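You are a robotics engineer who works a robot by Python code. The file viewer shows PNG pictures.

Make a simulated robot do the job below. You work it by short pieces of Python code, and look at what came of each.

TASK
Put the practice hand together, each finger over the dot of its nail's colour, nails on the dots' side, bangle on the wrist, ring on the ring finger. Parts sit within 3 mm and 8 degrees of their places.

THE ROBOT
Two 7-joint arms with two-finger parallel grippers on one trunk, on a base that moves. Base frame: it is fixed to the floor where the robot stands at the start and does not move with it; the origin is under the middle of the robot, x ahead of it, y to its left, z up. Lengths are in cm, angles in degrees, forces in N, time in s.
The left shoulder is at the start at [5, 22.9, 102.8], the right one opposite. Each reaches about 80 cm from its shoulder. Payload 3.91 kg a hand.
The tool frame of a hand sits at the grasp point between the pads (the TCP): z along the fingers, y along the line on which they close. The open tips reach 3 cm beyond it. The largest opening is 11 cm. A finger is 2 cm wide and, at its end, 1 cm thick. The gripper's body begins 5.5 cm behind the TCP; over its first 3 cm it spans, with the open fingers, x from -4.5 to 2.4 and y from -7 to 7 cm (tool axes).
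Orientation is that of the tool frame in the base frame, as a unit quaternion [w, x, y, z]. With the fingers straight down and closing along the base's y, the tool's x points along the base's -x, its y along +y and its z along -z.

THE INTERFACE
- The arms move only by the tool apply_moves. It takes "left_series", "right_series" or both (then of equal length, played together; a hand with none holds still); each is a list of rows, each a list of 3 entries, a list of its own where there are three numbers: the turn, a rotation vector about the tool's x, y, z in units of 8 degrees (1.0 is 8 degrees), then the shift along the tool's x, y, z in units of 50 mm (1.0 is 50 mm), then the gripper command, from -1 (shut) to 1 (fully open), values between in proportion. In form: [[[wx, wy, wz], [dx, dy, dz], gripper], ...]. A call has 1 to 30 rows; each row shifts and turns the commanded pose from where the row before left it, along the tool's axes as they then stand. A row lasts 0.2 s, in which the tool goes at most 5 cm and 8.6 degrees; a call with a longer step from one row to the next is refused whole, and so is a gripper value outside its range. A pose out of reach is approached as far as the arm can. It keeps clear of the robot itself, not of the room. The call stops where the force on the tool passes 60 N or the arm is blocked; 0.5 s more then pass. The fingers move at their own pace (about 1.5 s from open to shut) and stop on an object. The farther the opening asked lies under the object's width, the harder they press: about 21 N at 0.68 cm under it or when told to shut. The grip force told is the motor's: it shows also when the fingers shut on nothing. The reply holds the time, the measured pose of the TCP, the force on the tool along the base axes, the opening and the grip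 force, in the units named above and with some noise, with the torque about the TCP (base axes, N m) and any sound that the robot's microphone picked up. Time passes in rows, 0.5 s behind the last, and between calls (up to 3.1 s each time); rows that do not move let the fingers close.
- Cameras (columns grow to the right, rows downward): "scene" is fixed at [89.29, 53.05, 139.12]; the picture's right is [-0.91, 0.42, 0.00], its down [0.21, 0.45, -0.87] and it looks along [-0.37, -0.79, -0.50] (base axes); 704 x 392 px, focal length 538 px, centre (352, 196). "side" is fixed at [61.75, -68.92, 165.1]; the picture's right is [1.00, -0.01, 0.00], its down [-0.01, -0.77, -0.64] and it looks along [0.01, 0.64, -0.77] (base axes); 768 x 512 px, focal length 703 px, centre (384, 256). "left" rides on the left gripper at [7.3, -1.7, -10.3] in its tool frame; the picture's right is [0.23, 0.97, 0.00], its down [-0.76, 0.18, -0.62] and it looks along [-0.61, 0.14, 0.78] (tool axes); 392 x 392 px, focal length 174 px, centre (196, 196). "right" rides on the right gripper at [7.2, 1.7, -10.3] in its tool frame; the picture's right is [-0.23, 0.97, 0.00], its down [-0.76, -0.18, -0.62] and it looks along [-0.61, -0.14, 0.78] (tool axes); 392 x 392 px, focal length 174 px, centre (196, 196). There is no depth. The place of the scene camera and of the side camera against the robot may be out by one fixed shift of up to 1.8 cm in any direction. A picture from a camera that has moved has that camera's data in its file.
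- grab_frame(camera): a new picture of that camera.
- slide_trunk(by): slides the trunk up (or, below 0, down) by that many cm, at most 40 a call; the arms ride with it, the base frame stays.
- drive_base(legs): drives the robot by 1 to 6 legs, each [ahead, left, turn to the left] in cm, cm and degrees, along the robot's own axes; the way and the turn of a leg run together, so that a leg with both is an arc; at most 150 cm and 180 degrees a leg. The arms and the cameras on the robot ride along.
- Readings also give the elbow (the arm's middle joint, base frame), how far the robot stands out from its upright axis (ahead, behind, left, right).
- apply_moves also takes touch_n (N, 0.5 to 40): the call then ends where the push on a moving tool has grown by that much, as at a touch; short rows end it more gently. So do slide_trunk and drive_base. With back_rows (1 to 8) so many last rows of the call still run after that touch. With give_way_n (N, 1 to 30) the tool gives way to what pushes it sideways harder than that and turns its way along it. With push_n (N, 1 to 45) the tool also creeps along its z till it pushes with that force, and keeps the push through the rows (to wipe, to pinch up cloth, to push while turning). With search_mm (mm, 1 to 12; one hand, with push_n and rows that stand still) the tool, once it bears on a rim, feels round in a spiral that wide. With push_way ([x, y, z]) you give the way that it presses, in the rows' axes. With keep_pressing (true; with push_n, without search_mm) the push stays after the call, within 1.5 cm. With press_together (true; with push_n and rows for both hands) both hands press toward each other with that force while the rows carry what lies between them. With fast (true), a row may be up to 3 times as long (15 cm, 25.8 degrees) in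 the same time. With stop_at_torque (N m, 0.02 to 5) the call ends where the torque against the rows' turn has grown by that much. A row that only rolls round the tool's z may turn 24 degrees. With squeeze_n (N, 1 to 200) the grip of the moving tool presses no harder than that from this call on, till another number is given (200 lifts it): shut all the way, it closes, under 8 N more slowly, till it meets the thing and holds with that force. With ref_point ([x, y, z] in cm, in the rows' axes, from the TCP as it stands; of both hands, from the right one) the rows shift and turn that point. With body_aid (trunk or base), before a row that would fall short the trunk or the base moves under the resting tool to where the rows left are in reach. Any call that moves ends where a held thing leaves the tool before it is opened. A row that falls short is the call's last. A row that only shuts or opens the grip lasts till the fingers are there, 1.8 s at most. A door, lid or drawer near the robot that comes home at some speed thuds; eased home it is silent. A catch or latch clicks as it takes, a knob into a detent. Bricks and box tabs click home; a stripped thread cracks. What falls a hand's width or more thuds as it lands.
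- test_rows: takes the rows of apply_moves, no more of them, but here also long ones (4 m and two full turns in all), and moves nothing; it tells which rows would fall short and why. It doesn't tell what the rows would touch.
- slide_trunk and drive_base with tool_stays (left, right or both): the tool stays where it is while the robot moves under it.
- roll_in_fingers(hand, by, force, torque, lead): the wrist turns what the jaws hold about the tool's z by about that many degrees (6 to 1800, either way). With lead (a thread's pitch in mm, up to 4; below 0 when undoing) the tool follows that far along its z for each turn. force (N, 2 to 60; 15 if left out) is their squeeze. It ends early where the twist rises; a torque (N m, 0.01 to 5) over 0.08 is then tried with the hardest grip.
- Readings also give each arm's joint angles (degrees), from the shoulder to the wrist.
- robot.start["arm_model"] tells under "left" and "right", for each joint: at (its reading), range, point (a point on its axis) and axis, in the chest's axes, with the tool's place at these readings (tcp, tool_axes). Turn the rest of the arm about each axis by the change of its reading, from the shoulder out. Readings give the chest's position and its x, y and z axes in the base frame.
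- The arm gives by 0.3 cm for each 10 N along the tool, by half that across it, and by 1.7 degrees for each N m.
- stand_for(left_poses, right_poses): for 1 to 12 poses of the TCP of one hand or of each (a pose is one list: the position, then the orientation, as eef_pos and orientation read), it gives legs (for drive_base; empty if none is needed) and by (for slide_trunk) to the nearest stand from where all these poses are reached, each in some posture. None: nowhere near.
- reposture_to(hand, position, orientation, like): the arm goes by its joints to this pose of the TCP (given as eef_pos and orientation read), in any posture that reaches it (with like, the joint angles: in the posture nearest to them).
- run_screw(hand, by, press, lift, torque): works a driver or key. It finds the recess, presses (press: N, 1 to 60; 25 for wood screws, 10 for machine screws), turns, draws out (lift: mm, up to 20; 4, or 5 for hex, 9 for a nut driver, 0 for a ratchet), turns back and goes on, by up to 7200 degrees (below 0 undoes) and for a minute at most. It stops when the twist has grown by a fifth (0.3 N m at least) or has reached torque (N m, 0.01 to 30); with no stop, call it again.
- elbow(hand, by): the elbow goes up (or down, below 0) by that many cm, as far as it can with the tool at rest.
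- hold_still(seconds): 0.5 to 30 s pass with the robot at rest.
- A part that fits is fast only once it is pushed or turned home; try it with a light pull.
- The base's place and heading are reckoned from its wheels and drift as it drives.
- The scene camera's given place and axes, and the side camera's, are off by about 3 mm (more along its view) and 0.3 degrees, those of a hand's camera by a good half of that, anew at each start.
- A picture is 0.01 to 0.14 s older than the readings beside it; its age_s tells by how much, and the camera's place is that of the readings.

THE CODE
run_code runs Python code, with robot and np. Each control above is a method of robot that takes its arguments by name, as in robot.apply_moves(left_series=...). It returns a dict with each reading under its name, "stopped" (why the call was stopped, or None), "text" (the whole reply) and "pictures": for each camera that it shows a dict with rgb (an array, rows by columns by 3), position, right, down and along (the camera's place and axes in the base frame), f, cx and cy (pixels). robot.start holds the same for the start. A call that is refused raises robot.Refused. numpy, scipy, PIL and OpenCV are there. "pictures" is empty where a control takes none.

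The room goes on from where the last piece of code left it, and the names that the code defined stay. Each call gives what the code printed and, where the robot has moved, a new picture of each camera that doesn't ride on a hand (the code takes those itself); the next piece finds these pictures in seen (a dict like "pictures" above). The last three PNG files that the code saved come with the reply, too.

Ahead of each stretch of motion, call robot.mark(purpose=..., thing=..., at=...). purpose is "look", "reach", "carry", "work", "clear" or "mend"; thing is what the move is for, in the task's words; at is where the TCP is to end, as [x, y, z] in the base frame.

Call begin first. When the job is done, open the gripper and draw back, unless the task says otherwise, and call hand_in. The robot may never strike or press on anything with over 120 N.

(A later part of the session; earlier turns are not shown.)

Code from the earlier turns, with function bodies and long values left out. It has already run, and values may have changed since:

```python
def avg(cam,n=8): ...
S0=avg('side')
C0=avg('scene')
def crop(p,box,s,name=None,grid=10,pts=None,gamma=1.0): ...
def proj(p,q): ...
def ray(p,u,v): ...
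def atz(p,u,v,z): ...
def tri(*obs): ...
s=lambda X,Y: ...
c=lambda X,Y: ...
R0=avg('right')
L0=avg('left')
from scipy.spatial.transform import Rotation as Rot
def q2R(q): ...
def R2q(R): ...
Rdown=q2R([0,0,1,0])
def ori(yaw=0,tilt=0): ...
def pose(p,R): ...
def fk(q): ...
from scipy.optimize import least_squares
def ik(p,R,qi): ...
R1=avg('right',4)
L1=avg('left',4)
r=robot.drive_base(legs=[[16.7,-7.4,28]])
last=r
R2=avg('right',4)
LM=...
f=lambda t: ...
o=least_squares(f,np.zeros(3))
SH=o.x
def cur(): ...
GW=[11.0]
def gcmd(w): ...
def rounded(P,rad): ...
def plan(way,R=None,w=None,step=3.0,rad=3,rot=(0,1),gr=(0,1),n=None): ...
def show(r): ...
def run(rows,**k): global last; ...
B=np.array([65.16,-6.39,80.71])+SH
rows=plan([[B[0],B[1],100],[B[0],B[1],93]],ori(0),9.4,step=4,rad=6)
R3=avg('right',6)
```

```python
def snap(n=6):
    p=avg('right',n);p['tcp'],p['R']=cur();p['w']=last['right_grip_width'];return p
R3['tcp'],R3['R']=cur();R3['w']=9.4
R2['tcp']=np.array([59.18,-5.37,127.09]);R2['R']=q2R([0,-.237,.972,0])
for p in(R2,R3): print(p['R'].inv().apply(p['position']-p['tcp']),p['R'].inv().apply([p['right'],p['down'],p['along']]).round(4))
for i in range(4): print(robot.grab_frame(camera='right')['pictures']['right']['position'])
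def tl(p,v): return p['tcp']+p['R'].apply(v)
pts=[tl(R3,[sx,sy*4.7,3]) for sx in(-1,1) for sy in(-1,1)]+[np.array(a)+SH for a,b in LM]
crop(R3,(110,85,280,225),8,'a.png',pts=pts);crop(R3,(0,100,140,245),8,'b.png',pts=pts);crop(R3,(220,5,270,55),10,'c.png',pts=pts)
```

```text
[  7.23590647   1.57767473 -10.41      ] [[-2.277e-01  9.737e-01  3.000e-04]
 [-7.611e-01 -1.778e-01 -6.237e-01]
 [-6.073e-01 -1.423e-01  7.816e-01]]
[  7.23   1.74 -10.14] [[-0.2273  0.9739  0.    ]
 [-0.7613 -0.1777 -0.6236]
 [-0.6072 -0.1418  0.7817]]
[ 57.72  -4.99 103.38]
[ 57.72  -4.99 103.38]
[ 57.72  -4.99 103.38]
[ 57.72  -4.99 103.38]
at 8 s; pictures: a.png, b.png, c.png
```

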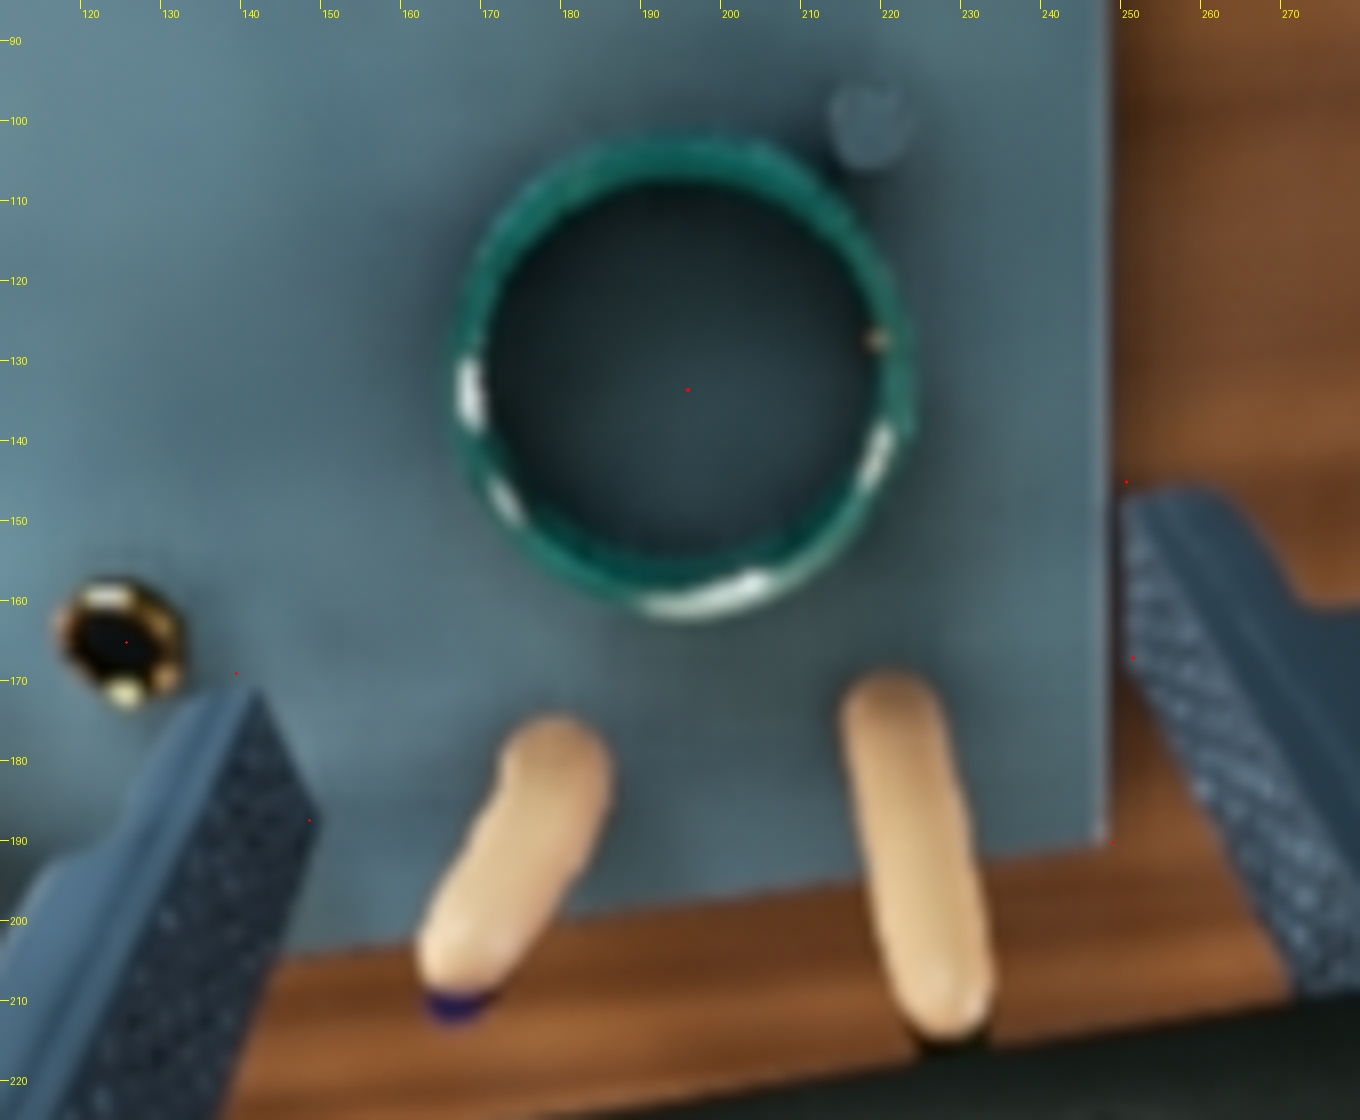

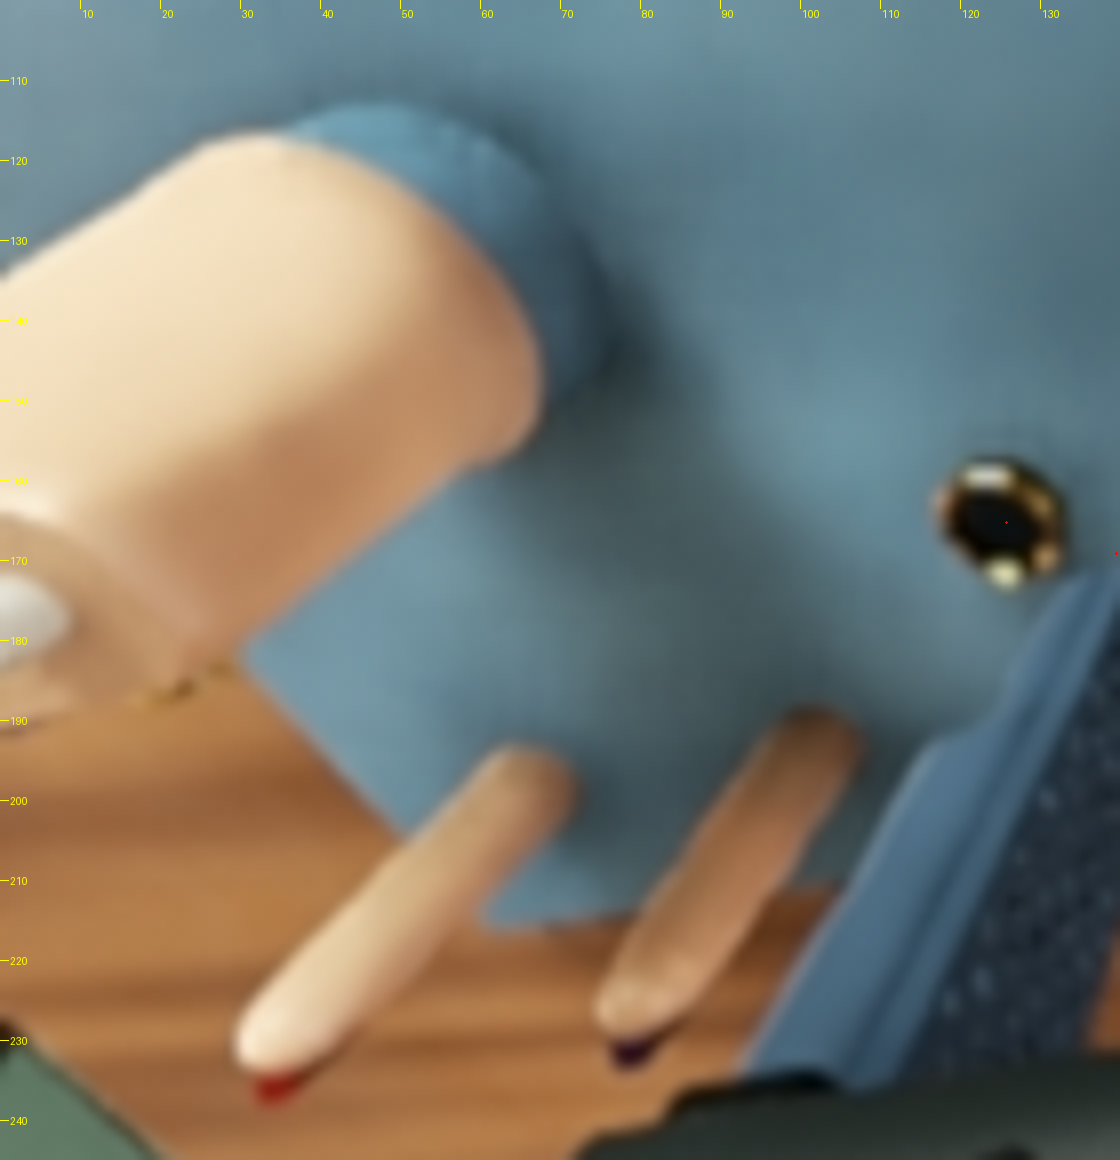

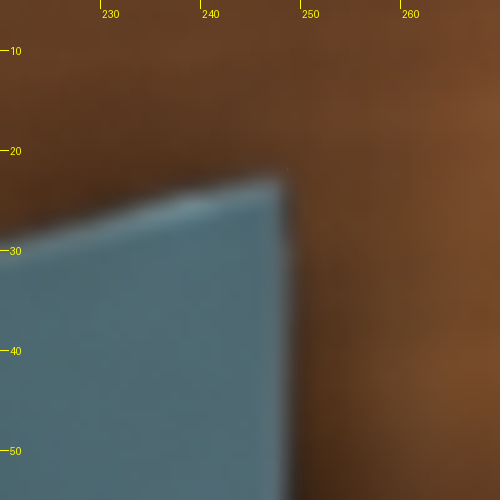

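```python
MO=np.array([7.24,1.69,-10.3])
CA=np.array([[-0.2273,0.9739,0.],[-0.7613,-0.1777,-0.6236],[-0.6072,-0.1418,0.7817]])
def tcp_of(p):
    R=Rot.from_matrix(np.array([p['right'],p['down'],p['along']]).T@CA);return p['position']-R.apply(MO),R
def cur(): return tcp_of(robot.grab_frame(camera='right')['pictures']['right'])
for p in(R0,R1,R2,R3):
    p['tcp'],p['R']=tcp_of(p);print(p['tcp'].round(2),(p['R']*Rdown.inv()).as_euler('zyx',degrees=True).round(2))
for X,Y in[(1120,497),(1126,668),(258,688),(321,822)]:
    q=atz(R3,110+X/8,85+Y/8,R3['tcp'][2]-3);print('pad',R3['R'].inv().apply(q-R3['tcp']).round(2))
LM3=[((56.44,0.68,80),(248.4,22.5)),((76.3,-0.09,80),(248.5,190.6)),((74.64,-34.09,79.93),(59.7,216.3)),((67.33,-17.23,80.49),(125,165.2))]
def f(t):
    Rz=Rot.from_euler('z',t[3],degrees=True);c0=np.array([70,-20,0])
    W=lambda a:Rz.apply(np.array(a)-c0)+c0+t[:3]
    return np.concatenate([proj(R2,W(a))-b for a,b in LM]+[proj(R3,W(a))-b for a,b in LM3])
o=least_squares(f,np.zeros(4));print(o.x,o.fun.round(1));SH=o.x[:3]
def circ(c,r,n=48): a=np.linspace(0,2*np.pi,n,endpoint=False);return [np.array(c)+[r*np.cos(t),r*np.sin(t),0] for t in a]
B=np.array([65.16,-6.39,80.71])+SH
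crop(R3,(155,90,235,170),10,'a.png',pts=circ(B+[0,0,.6],3.65)+circ(B+[0,0,-.65],3.65)+circ(B+[0,0,.6],3.2))
C=avg('scene',4);crop(C,(275,160,405,345),6,'b.png',pts=[tl(R3,[sx,sy*4.7,3])-SH for sx in(-1,1) for sy in(-1,1)]+[tl(R3,[sx,sy*7,z])-SH for sx in(-4.5,2.4) for sy in(-1,0,1) for z in(-5.5,-8.5)])
print(B)
```

```text
[ 35.78 -21.11 109.21] [ 0.08  0.14 -0.01]
[ 35.83 -21.06 126.92] [-0.04  0.07  0.09]
[ 59.24  -5.47 127.2 ] [ 2.738e+01 -1.000e-02 -1.000e-02]
[64.96 -6.68 93.08] [-0.  0. -0.]
pad [0.79 4.62 3.  ]
pad [-1.2  4.6  3. ]
pad [ 0.71 -4.68  3.  ]
pad [-1.14 -4.71  3.  ]
[-0.16217886 -0.38971492  0.69842633 -0.28650477] [-0.9 -0.8 -0.2 -0.  -0.4 -0.3 -0.2  0.  -0.2 -0.7 -0.1  0.1 -0.3 -0.1
  0.1 -0.1  0.4  0.1  0.1  0.2  1.1  0.1  0.2  0.1]
[64.99782114 -6.77971492 81.40842633]
at 8 s; pictures: a.png, b.png
```

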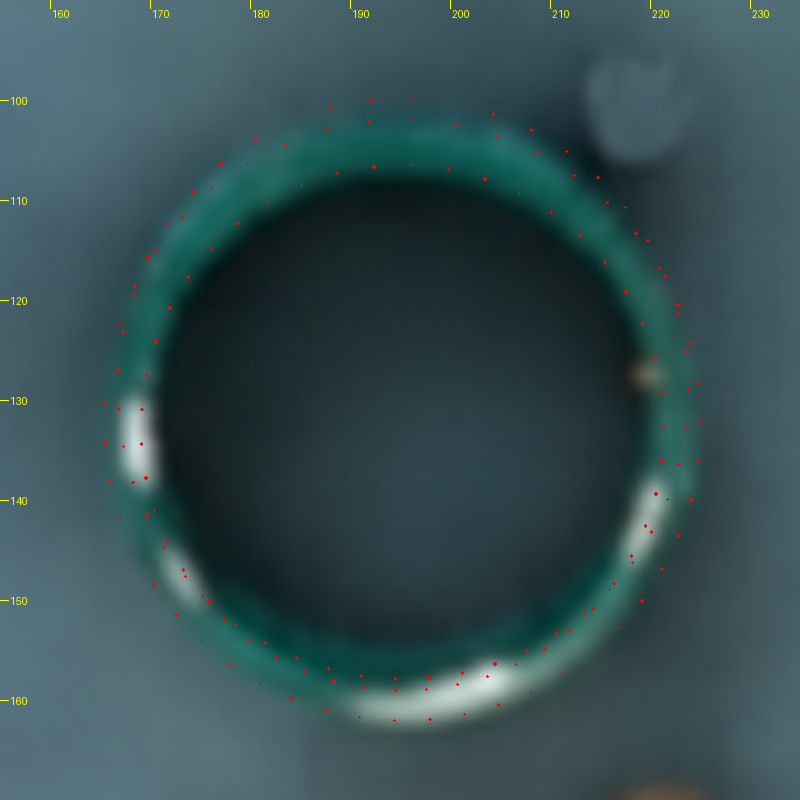

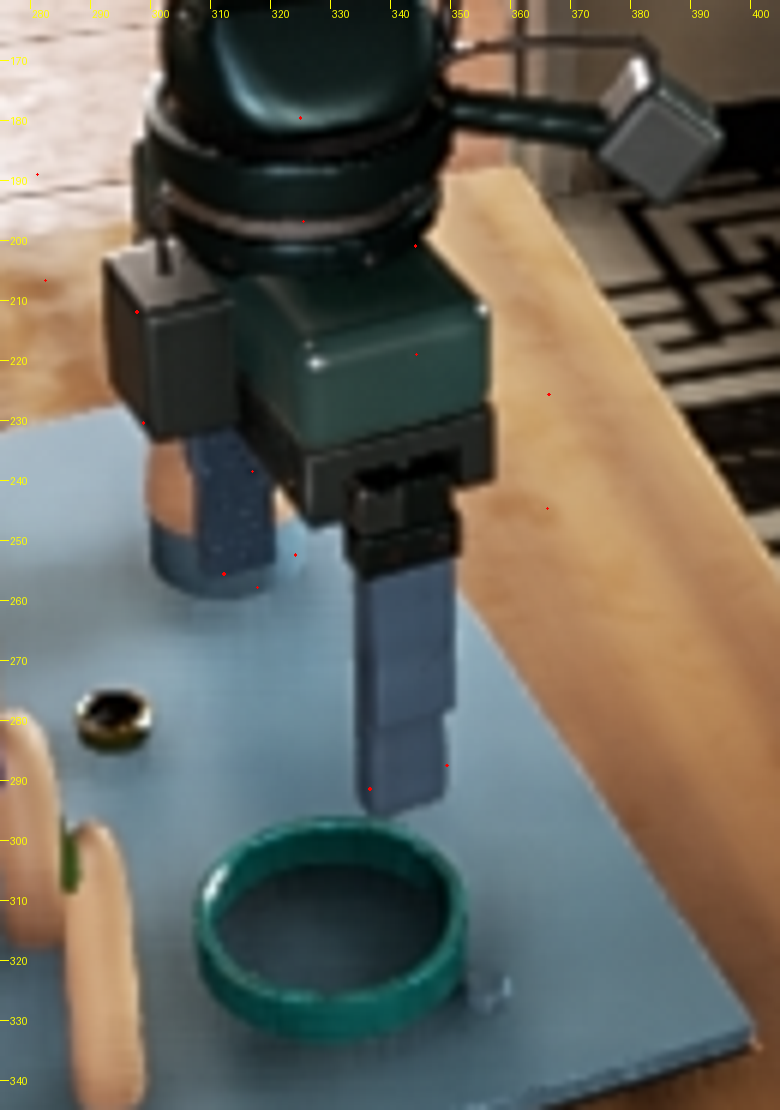

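```python
CB=np.array([0.25,0.04,-0.05])   # hand camera's mount error, tool axes
EST=[np.array([64.98,-6.70,93.1]),ori(0)]
LOG=[]
def cur(): return EST[0].copy(),EST[1]
def integrate(rows):
    p,R=cur()
    for a,b,g in rows:
        p=p+R.apply(np.array(b)*5);R=R*Rot.from_rotvec(np.radians(np.array(a)*8))
    return p,R
def run(rows,trust=0.6,**k):
    global last
    p,R=integrate(rows)
    last=robot.apply_moves(right_series=rows,**k);GW[0]=(rows[-1][2]+1)*5.5;show(last)
    pc,Rc=tcp_of(robot.grab_frame(camera='right')['pictures']['right']);pm=np.array(last['right_eef_pos']);Rm=q2R(last['right_orientation'])
    a,_,_=fk(np.array(last['right_joint angles']));pj=np.array(last['chest position'])+np.array(last['chest axes']).T@a
    if last['stopped'] or 'push_n' in k or 'give_way_n' in k: trust=0
    EST[0]=trust*p+(1-trust)*(pc+pm)/2
    EST[1]=R*Rot.from_rotvec((1-trust)*((R.inv()*Rm).as_rotvec()+(R.inv()*Rc).as_rotvec())/2)
    LOG.append((p,pm,pc,pj));print('  pred',p.round(2),'cam',pc.round(2),'fk',pj.round(2),'est',EST[0].round(2));return last
def snap(n=6):
    p=avg('right',n);p['raw']={k:p[k] for k in('position','right','down','along')}
    p['tcp'],p['R']=cur();p['w']=last['right_grip_width'];setcam(p);return p
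def setcam(p):
    p['position']=p['tcp']+p['R'].apply(MO+CB);p['right'],p['down'],p['along']=p['R'].apply(CA)
def grip(w,**k): return run([[[0,0,0],[0,0,0],gcmd(w)]],**k)
robot.mark(purpose='reach',thing='bangle',at=[64.77,-6.78,84.1])
run(plan([[64.77,-6.78,88],[64.77,-6.78,84.1]],ori(0),9.4,step=2))
if not last['stopped'] and abs(last['right_force'][2])<4: grip(0,squeeze_n=14)
R4=snap(); crop(R4,(100,90,300,250),6,'c.png',pts=circ(tl(R4,[0,0,2.1]),3.58))
```

```text
t 9.6 pos [64.82, -6.7, 84.04] yaw,ry,rx [ 0.  0. -0.] F [0.5, -0.4, 0.4] T [-0.01, 0.02, -0.02] w 9.4 gf 0.0 
  q [84.5, 52.2, -116.8, 107.0, -103.6, 61.5, -93.6] elb [61.32, -32.64, 117.92] chest [17.69, -3.17, 120.63] stop None
  >> right joints allow a turn about the tool's z of: [270.0, -80.0]
  pred [64.77 -6.78 84.1 ] cam [64.87 -6.73 84.14] fk [64.96 -6.69 84.09] est [64.8  -6.75 84.1 ]
t 13.4 pos [64.97, -6.65, 83.98] yaw,ry,rx [ 0.    0.11 -0.  ] F [0.0, -0.6, 0.9] T [-0.03, 0.0, 0.02] w 0.47 gf 12.3 
  q [84.4, 52.1, -116.8, 106.9, -103.6, 61.6, -93.6] elb [61.56, -32.46, 117.89] chest [17.73, -3.16, 120.63] stop None
  >> right joints allow a turn about the tool's z of: [270.0, -80.0]
  pred [64.8  -6.75 84.1 ] cam [64.9  -6.68 84.12] fk [64.96 -6.7  84.  ] est [64.85 -6.72 84.08]
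at 13 s; pictures: scene, side, c.png
```

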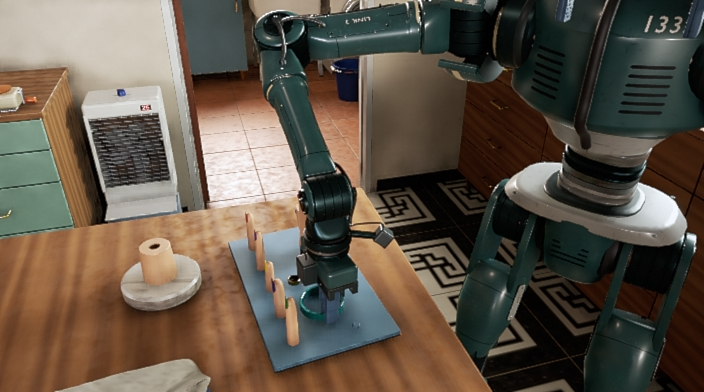

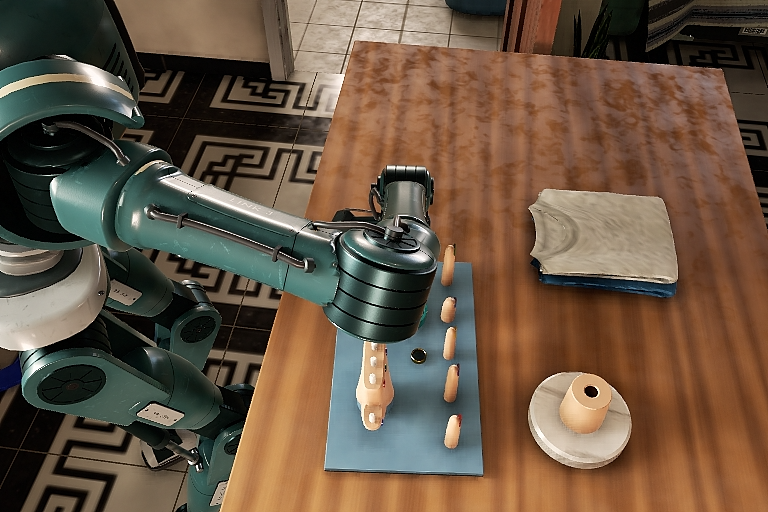

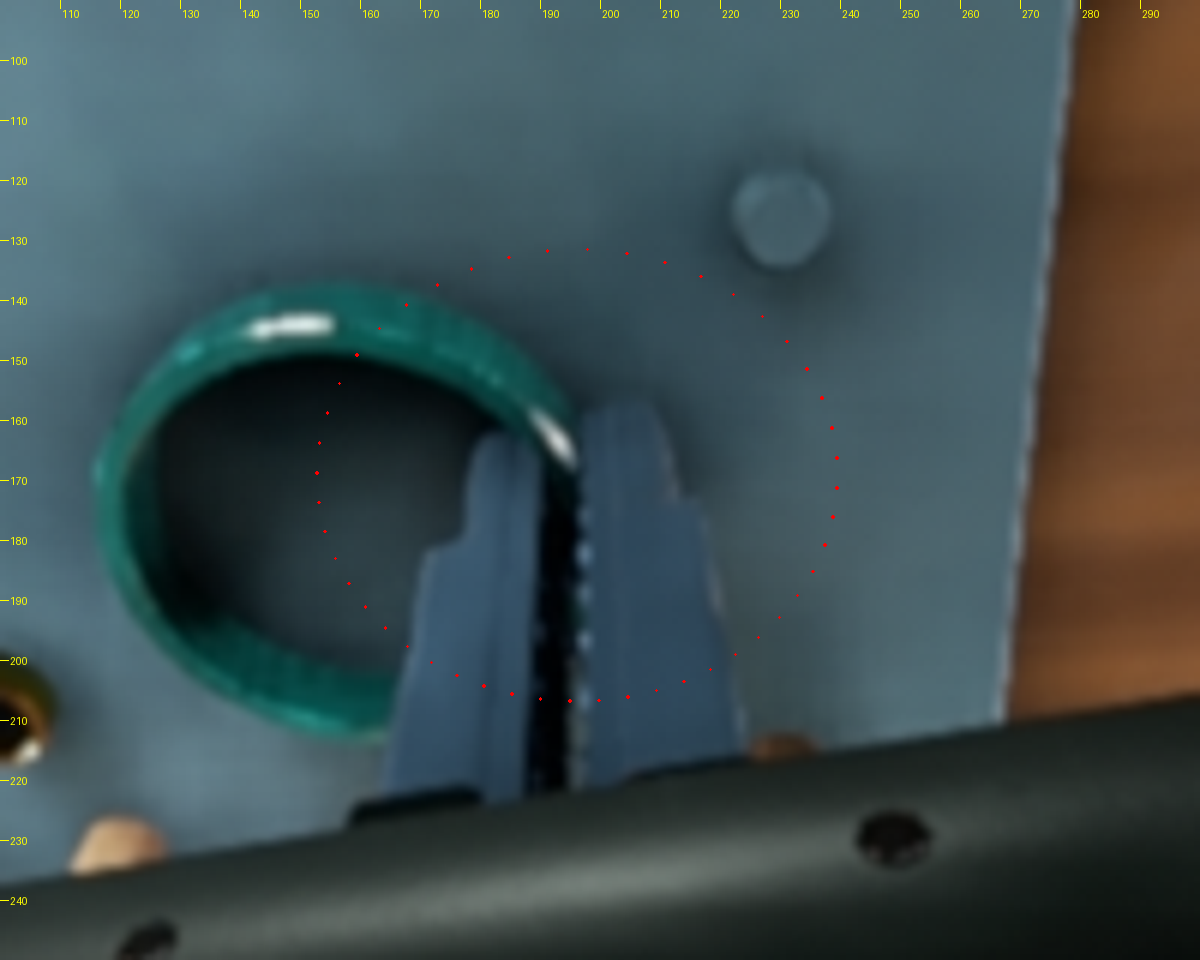

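```python
R3['tcp']=np.array([65.0,-6.70,93.1]);R3['R']=ori(0);setcam(R3)
print('stud',tri((R3,155+636/10,90+112/10),(R4,100+782/6,90+222/6)))
for z in(80.0,80.4,80.7,81.0):
    print(z,'edge R4',atz(R4,100+1073/6,90+10/6,z).round(2),atz(R4,100+1007/6,90+715/6,z).round(2),'R3',atz(R3,248.4,22.5,z).round(2),atz(R3,248.5,190.6,z).round(2))
C=avg('scene',6);crop(C,(275,255,375,345),11,'b.png',pts=[tl(R4,[sx,sy*1.2,3])-SH+[.3,0,0] for sx in(-1,1) for sy in(-1,1)])
c=tl(R4,[0,-3.35,0]);c[2]=82.0
crop(R4,(90,115,245,240),8,'a.png',pts=circ(c,3.58)+circ(c-[0,0,1.3],3.58))
crop(R4,(0,0,392,280),3,'c.png',grid=20)
```

```text
stud (array([62.01, -3.35, 80.73]), [array([-0.3,  0.1]), array([ 0.4, -0.2])])
80.0 edge R4 [60.59  0.36 80.  ] [72.26 -0.14 80.  ] R3 [56.11  0.52 80.  ] [76.6  -0.35 80.  ]
80.4 edge R4 [60.5   0.22 80.4 ] [71.85 -0.27 80.4 ] R3 [56.13  0.43 80.4 ] [76.28 -0.43 80.4 ]
80.7 edge R4 [60.43  0.1  80.7 ] [71.54 -0.37 80.7 ] R3 [56.15  0.36 80.7 ] [76.03 -0.49 80.7 ]
81.0 edge R4 [ 6.037e+01 -1.000e-02  8.100e+01] [71.23 -0.47 81.  ] R3 [56.17  0.29 81.  ] [75.79 -0.55 81.  ]
at 13 s; pictures: b.png, a.png, c.png
```

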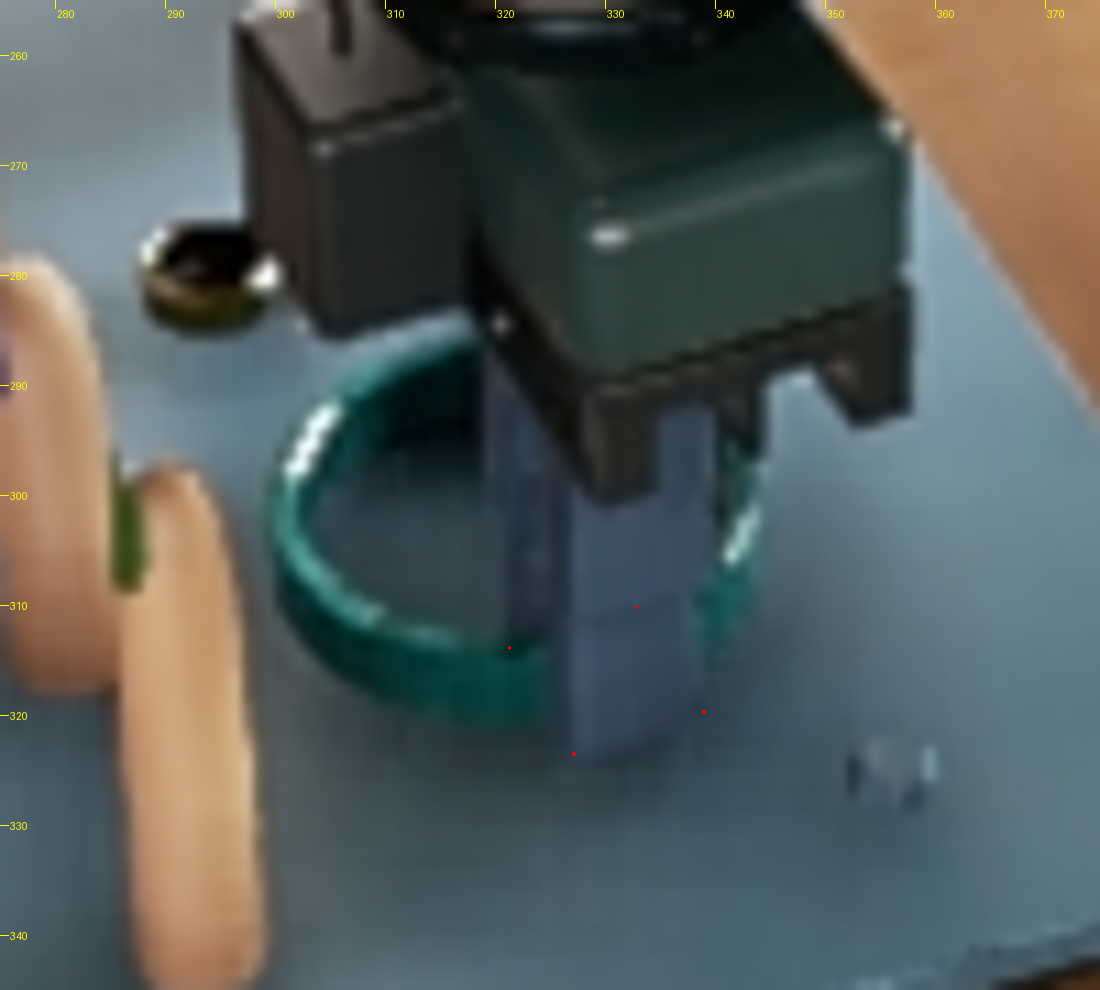

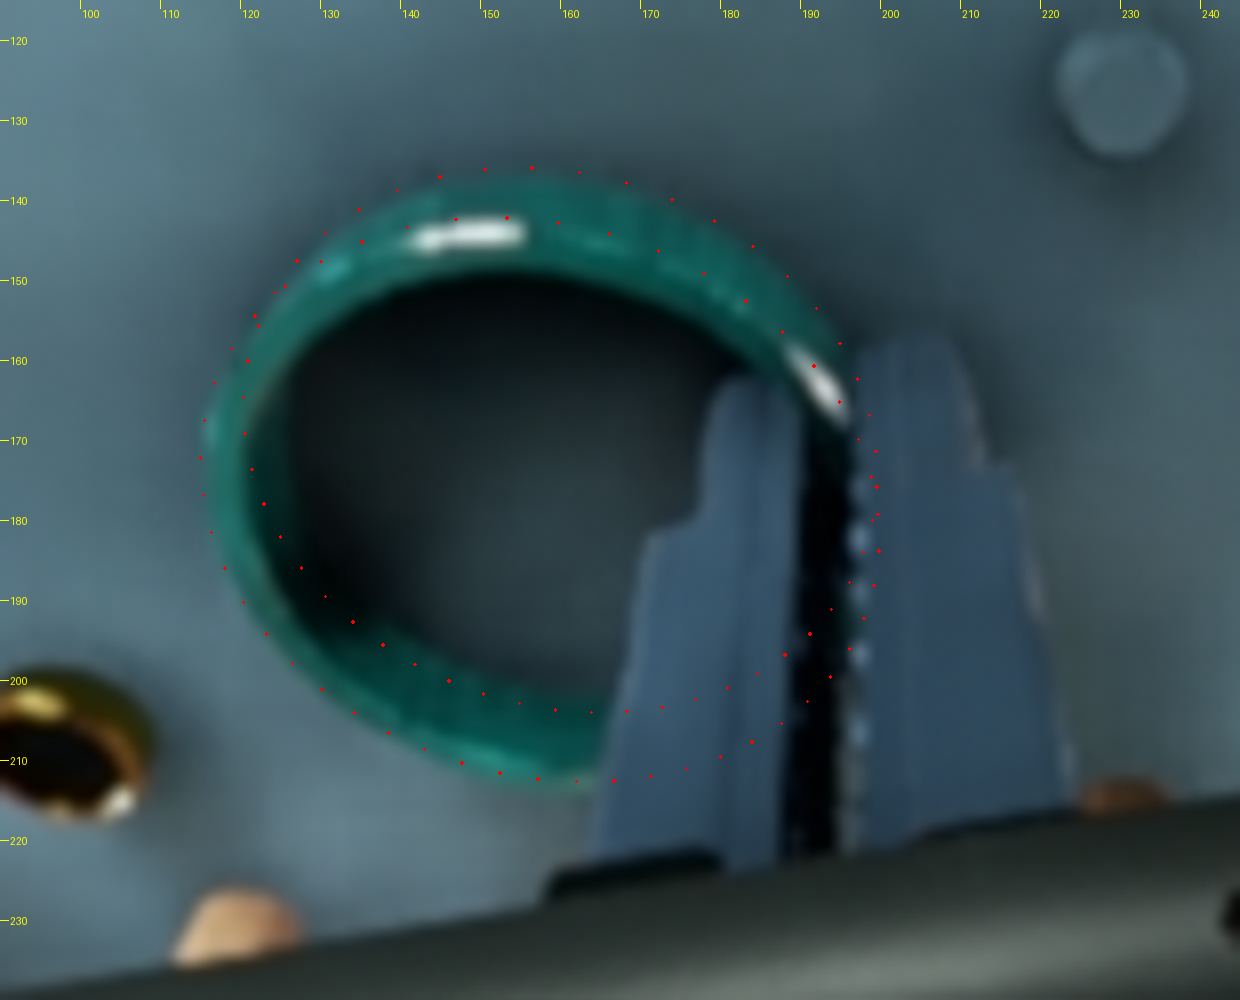

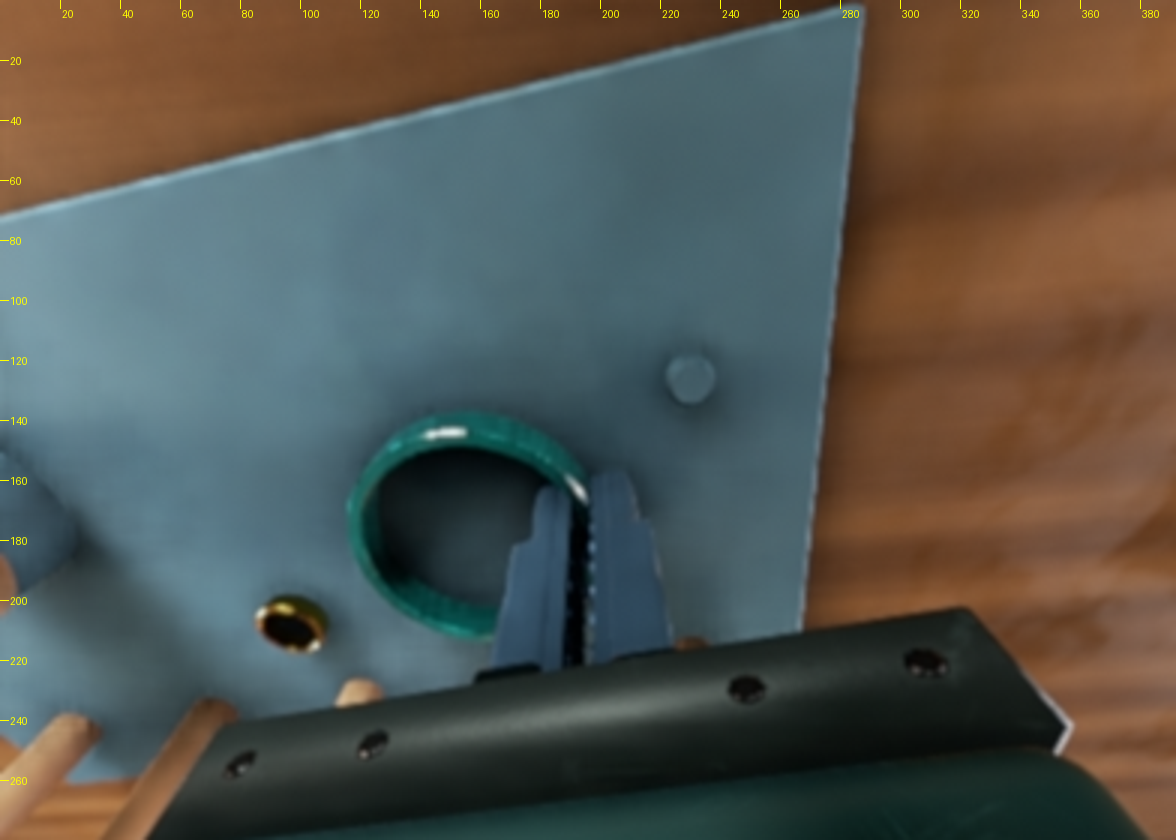

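```python
robot.mark(purpose='mend',thing='bangle',at=[65.0,-10.1,83.85])
Z=[0,0,0]
rows=[[Z,Z,gcmd(1.6)],[Z,[0,0,-.12],gcmd(1.6)],[Z,[0,0,-.2],gcmd(2.2)],[Z,[0,-.08,-.12],gcmd(3.6)]]+[[Z,[-.005,-.1,0],gcmd(w)] for w in(5,6.4,7.8,8.8,8.8,8.8)]
run(rows)
if abs(last['right_grip_width']-8.8)<.2:
    run(plan([[65.0,-10.1,83.85]],ori(0),8.8,step=.8),touch_n=4)
R5=snap(); crop(R5,(100,90,300,250),6,'c.png',pts=circ(tl(R5,[0,0,2.0]),3.55))
```

```text
t 16.0 pos [65.06, -10.16, 86.25] yaw,ry,rx [0.11 0.   0.11] F [-0.7, 0.4, 0.3] T [0.0, 0.03, 0.04] w 8.81 gf 0.1 
  q [87.1, 60.0, -116.5, 111.8, -103.1, 63.7, -97.5] elb [59.79, -36.6, 118.92] chest [17.72, -3.17, 120.63] stop None
  >> right joints allow a turn about the tool's z of: [270.0, -70.0]
  pred [ 65.01 -10.12  86.28] cam [ 64.93 -10.21  86.4 ] fk [ 65.1  -10.13  86.25] est [ 65.   -10.14  86.3 ]
t 18.1 pos [65.04, -10.22, 83.96] yaw,ry,rx [ 0.11  0.   -0.  ] F [0.2, -0.1, -0.1] T [-0.04, -0.01, 0.01] w 8.81 gf 0.1 
  q [84.1, 58.4, -117.1, 109.4, -105.1, 61.1, -97.0] elb [59.86, -35.65, 118.09] chest [17.72, -3.16, 120.63] stop stopped in row 5 (right hand): the force on the tool changed by as much as was asked; the commanded pose now lies on the row's line, as far along as the tool got
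  >> right joints allow a turn about the tool's z of: [270.0, -70.0]
  >> stopped in row 5 (right hand): the force on the tool changed by as much as was asked; the commanded pose now lies on the row's line, as far along as the tool got
  pred [ 65.   -10.1   83.85] cam [ 64.91 -10.14  84.02] fk [ 65.11 -10.14  83.96] est [ 64.98 -10.18  83.99]
at 18 s; pictures: scene, side, c.png
```

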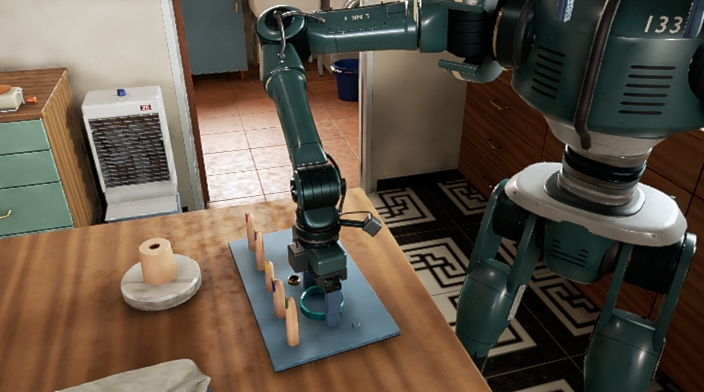

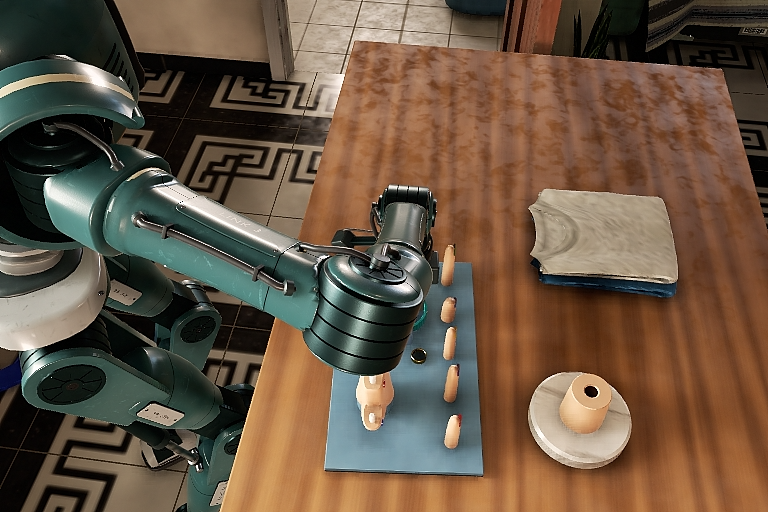

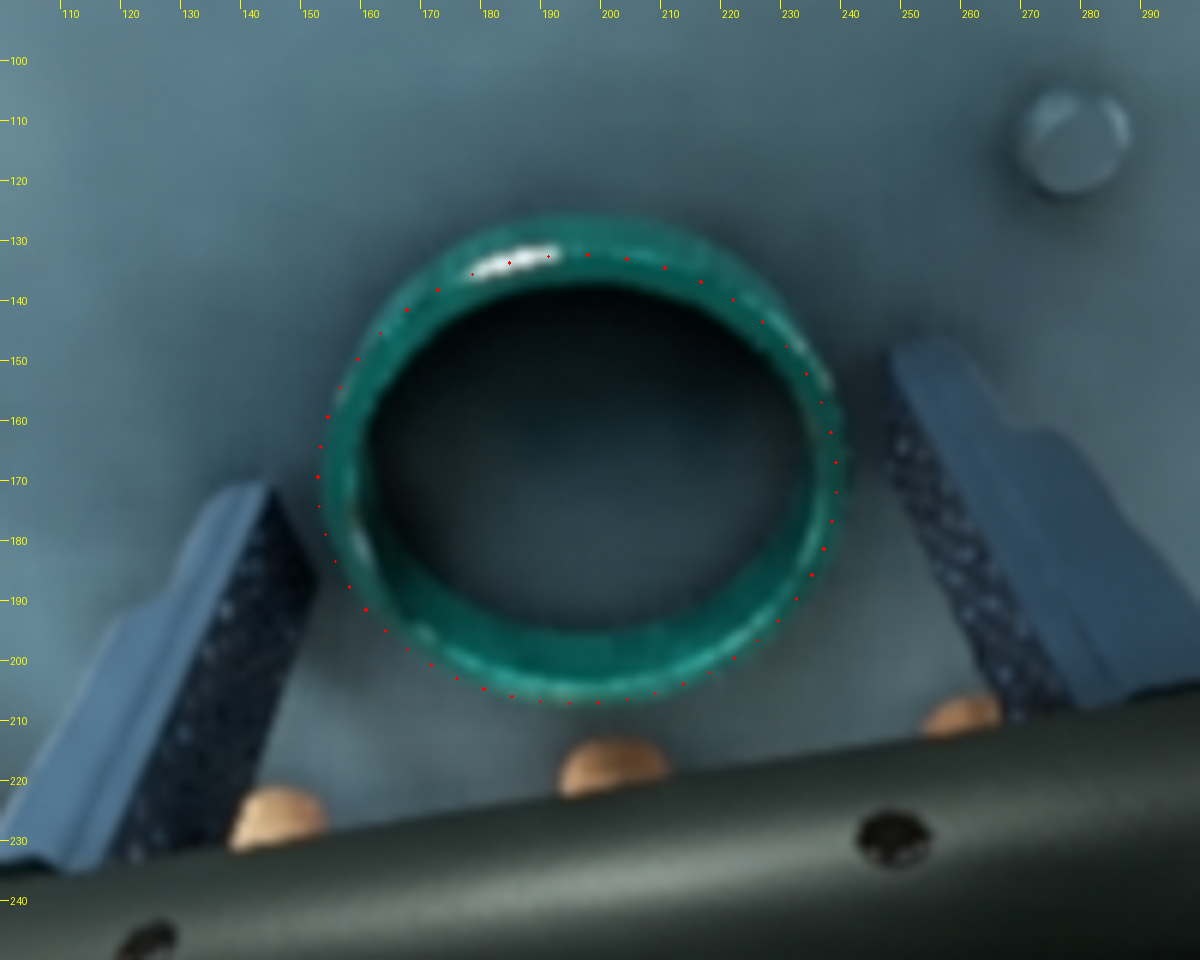

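```python
run([[Z,Z,gcmd(w)] for w in(7.8,7.4,7.0,6.6)],squeeze_n=7)
R6=snap(); crop(R6,(100,90,300,250),6,'c.png',pts=circ(tl(R6,[0,0,2.0]),3.55))
```

```text
t 19.9 pos [65.02, -10.23, 83.97] yaw,ry,rx [ 0.  0. -0.] F [0.7, 0.0, -0.4] T [0.03, 0.04, 0.02] w 7.16 gf 5.6 
  q [84.1, 58.4, -117.1, 109.4, -105.1, 61.1, -97.0] elb [59.86, -35.65, 118.09] chest [17.73, -3.16, 120.63] stop None
  >> right joints allow a turn about the tool's z of: [270.0, -70.0]
  pred [ 64.98 -10.18  83.99] cam [ 64.9  -10.16  84.03] fk [ 65.12 -10.14  83.96] est [ 64.97 -10.19  83.99]
at 20 s; pictures: scene, side, c.png
```

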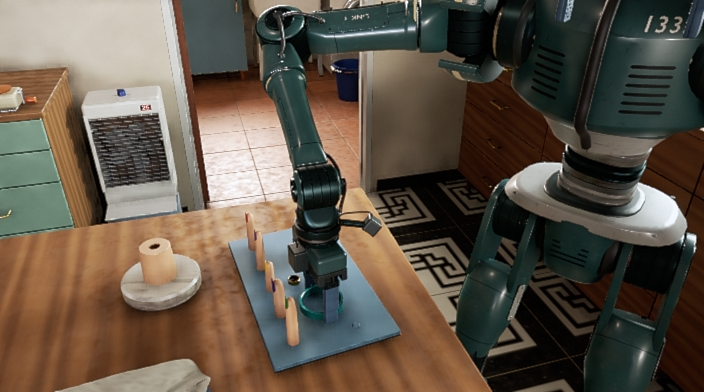

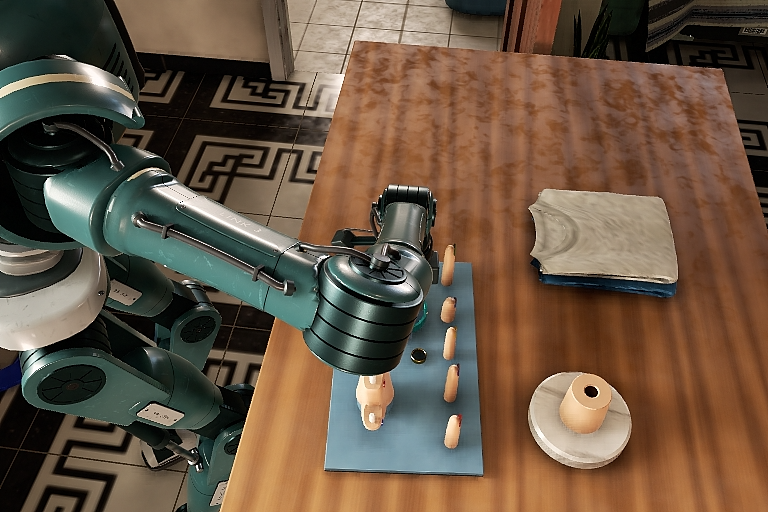

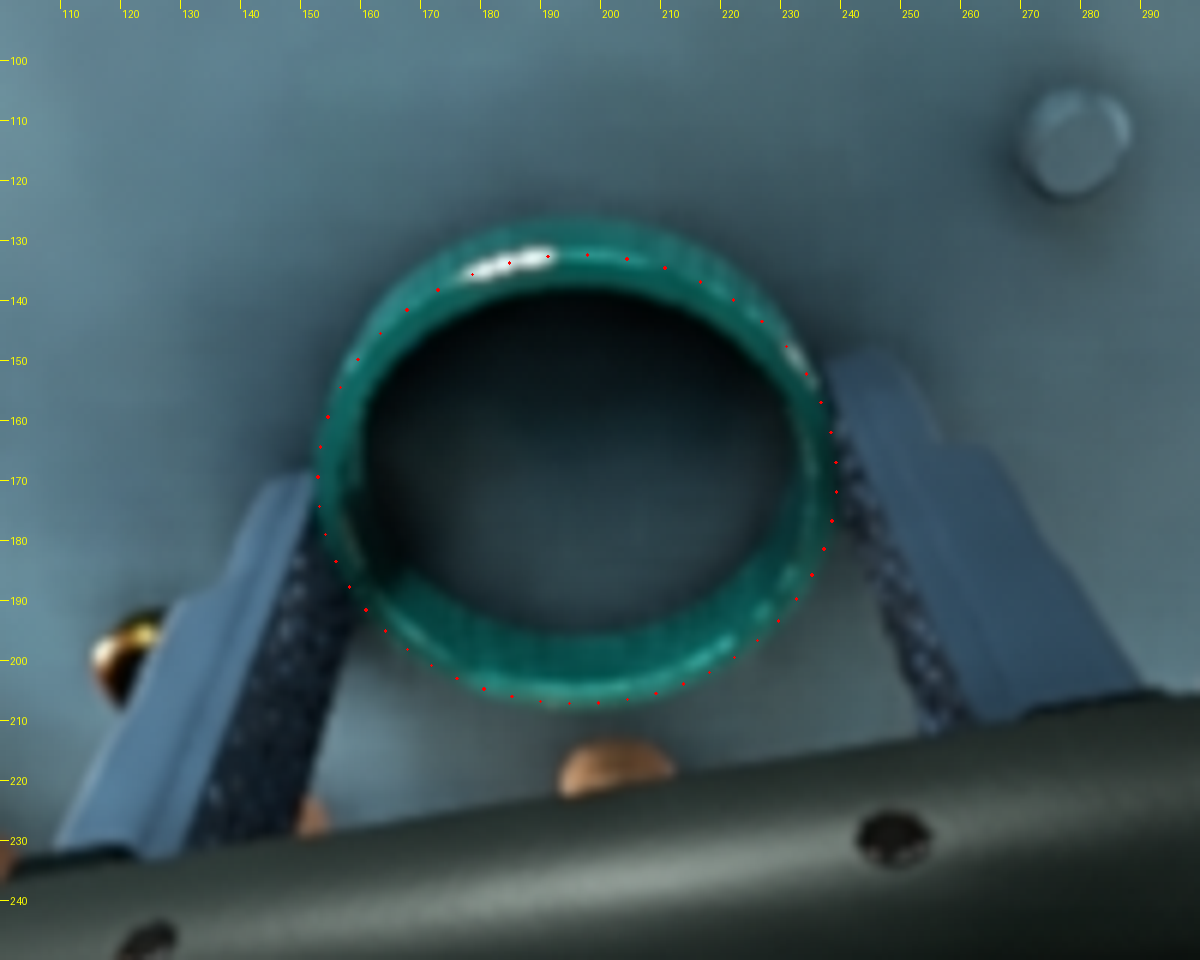

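```python
H=np.array([87.45,-27.3,88.25])
rows=plan([[65,-10.2,97.5],[H[0],H[1],97.5],[H[0],H[1],93]],ori(-45),step=3.5,rad=[3.5,4],rot=(.25,.9))
print(len(rows),robot.test_rows(right_series=rows)['text'])
robot.mark(purpose='carry',thing='bangle',at=[H[0],H[1],85.4])
run(rows)
R7=snap(); crop(R7,(100,80,300,240),6,'c.png',pts=circ(tl(R7,[0,0,2.0]),3.55)+circ(H,2.49)+circ(H,.84,16))
```

```text
17 every row is in reach
t 23.5 pos [87.55, -27.44, 93.03] yaw,ry,rx [-45.18  -0.41   0.08] F [0.7, 0.7, 0.3] T [0.0, 0.0, 0.0] w 7.15 gf 5.4 
  q [89.2, 59.8, -108.5, 55.6, -79.3, 73.8, -113.0] elb [59.75, -36.35, 119.73] chest [17.71, -3.28, 120.67] stop None
  >> right joints allow a turn about the tool's z of: [290.0, -60.0]
  pred [ 87.45 -27.3   93.  ] cam [ 87.41 -27.32  92.9 ] fk [ 87.55 -27.45  92.9 ] est [ 87.46 -27.33  92.99]
at 24 s; pictures: scene, side, c.png
```

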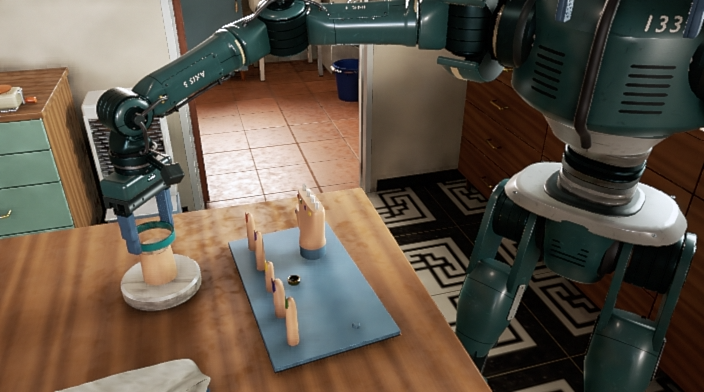

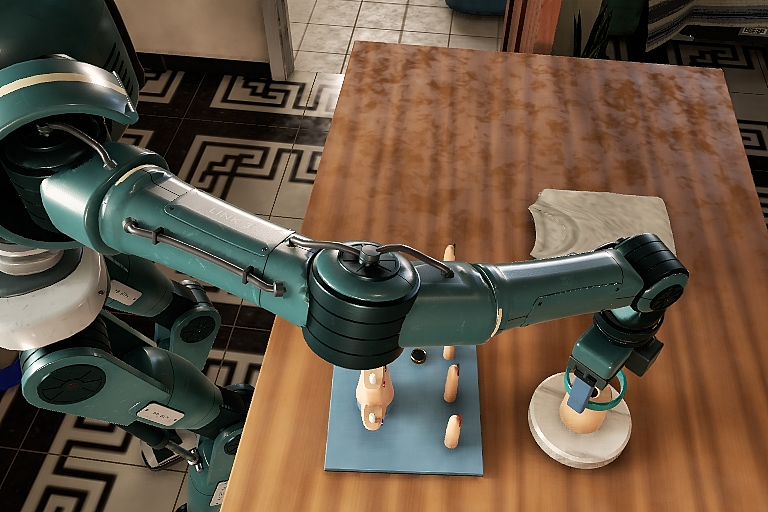

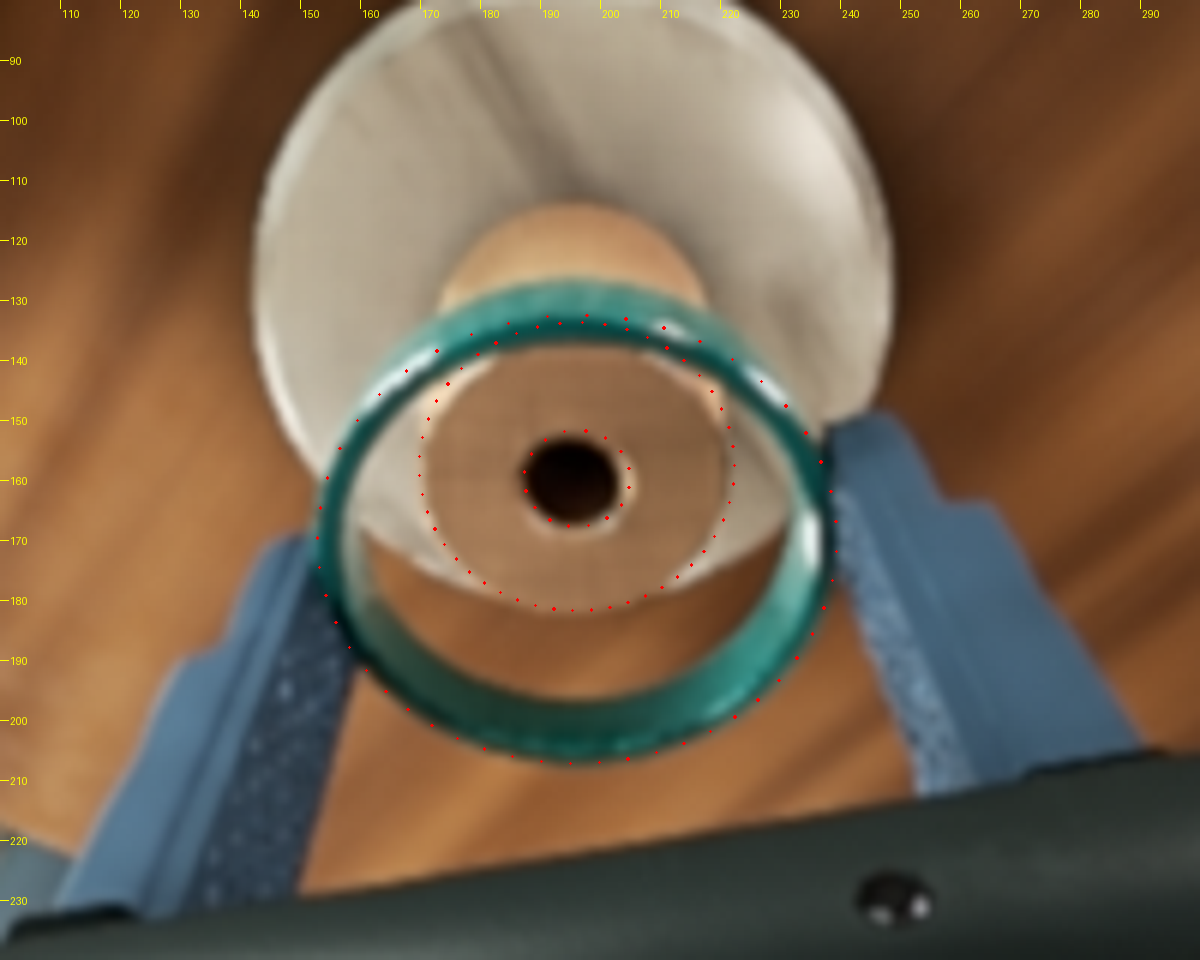

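```python
pl=tri((S0,515+524/8,355+497/8),(C0,110+508/10,225+529/10));print('plate',pl)
Hc=atz(R7,195.2,160.2,88.25);print(Hc)
zp=pl[0][2]+0.8
run(plan([[Hc[0],Hc[1],91],[Hc[0],Hc[1],zp+3.0]],ori(-45),step=1.0),touch_n=3)
R8=snap(); crop(R8,(100,100,300,260),6,'c.png',pts=circ(tl(R8,[0,0,2.0]),3.55)+circ(Hc,2.49)+circ(Hc,.84,16))
```

```text
plate (array([ 87.99, -26.97,  80.87]), [array([ 0.4, -0. ]), array([ 0.3, -0. ])])
[ 87.38132499 -27.36761168  88.25      ]
t 27.6 pos [87.31, -27.4, 85.45] yaw,ry,rx [-4.518e+01  4.000e-02 -1.100e-01] F [-0.4, -0.3, 2.6] T [0.01, -0.03, -0.03] w 7.15 gf 5.9 
  q [78.5, 55.1, -107.3, 47.9, -76.5, 65.9, -116.4] elb [60.43, -34.18, 116.29] chest [17.68, -3.28, 120.66] stop stopped in row 12 (right hand): the force on the tool changed by as much as was asked; the commanded pose now lies on the row's line, as far along as the tool got
  >> right joints allow a turn about the tool's z of: [290.0, -50.0]
  >> stopped in row 12 (right hand): the force on the tool changed by as much as was asked; the commanded pose now lies on the row's line, as far along as the tool got
  pred [ 87.38 -27.37  84.67] cam [ 87.24 -27.29  85.54] fk [ 87.35 -27.52  85.43] est [ 87.27 -27.35  85.5 ]
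at 28 s; pictures: scene, side, c.png
```

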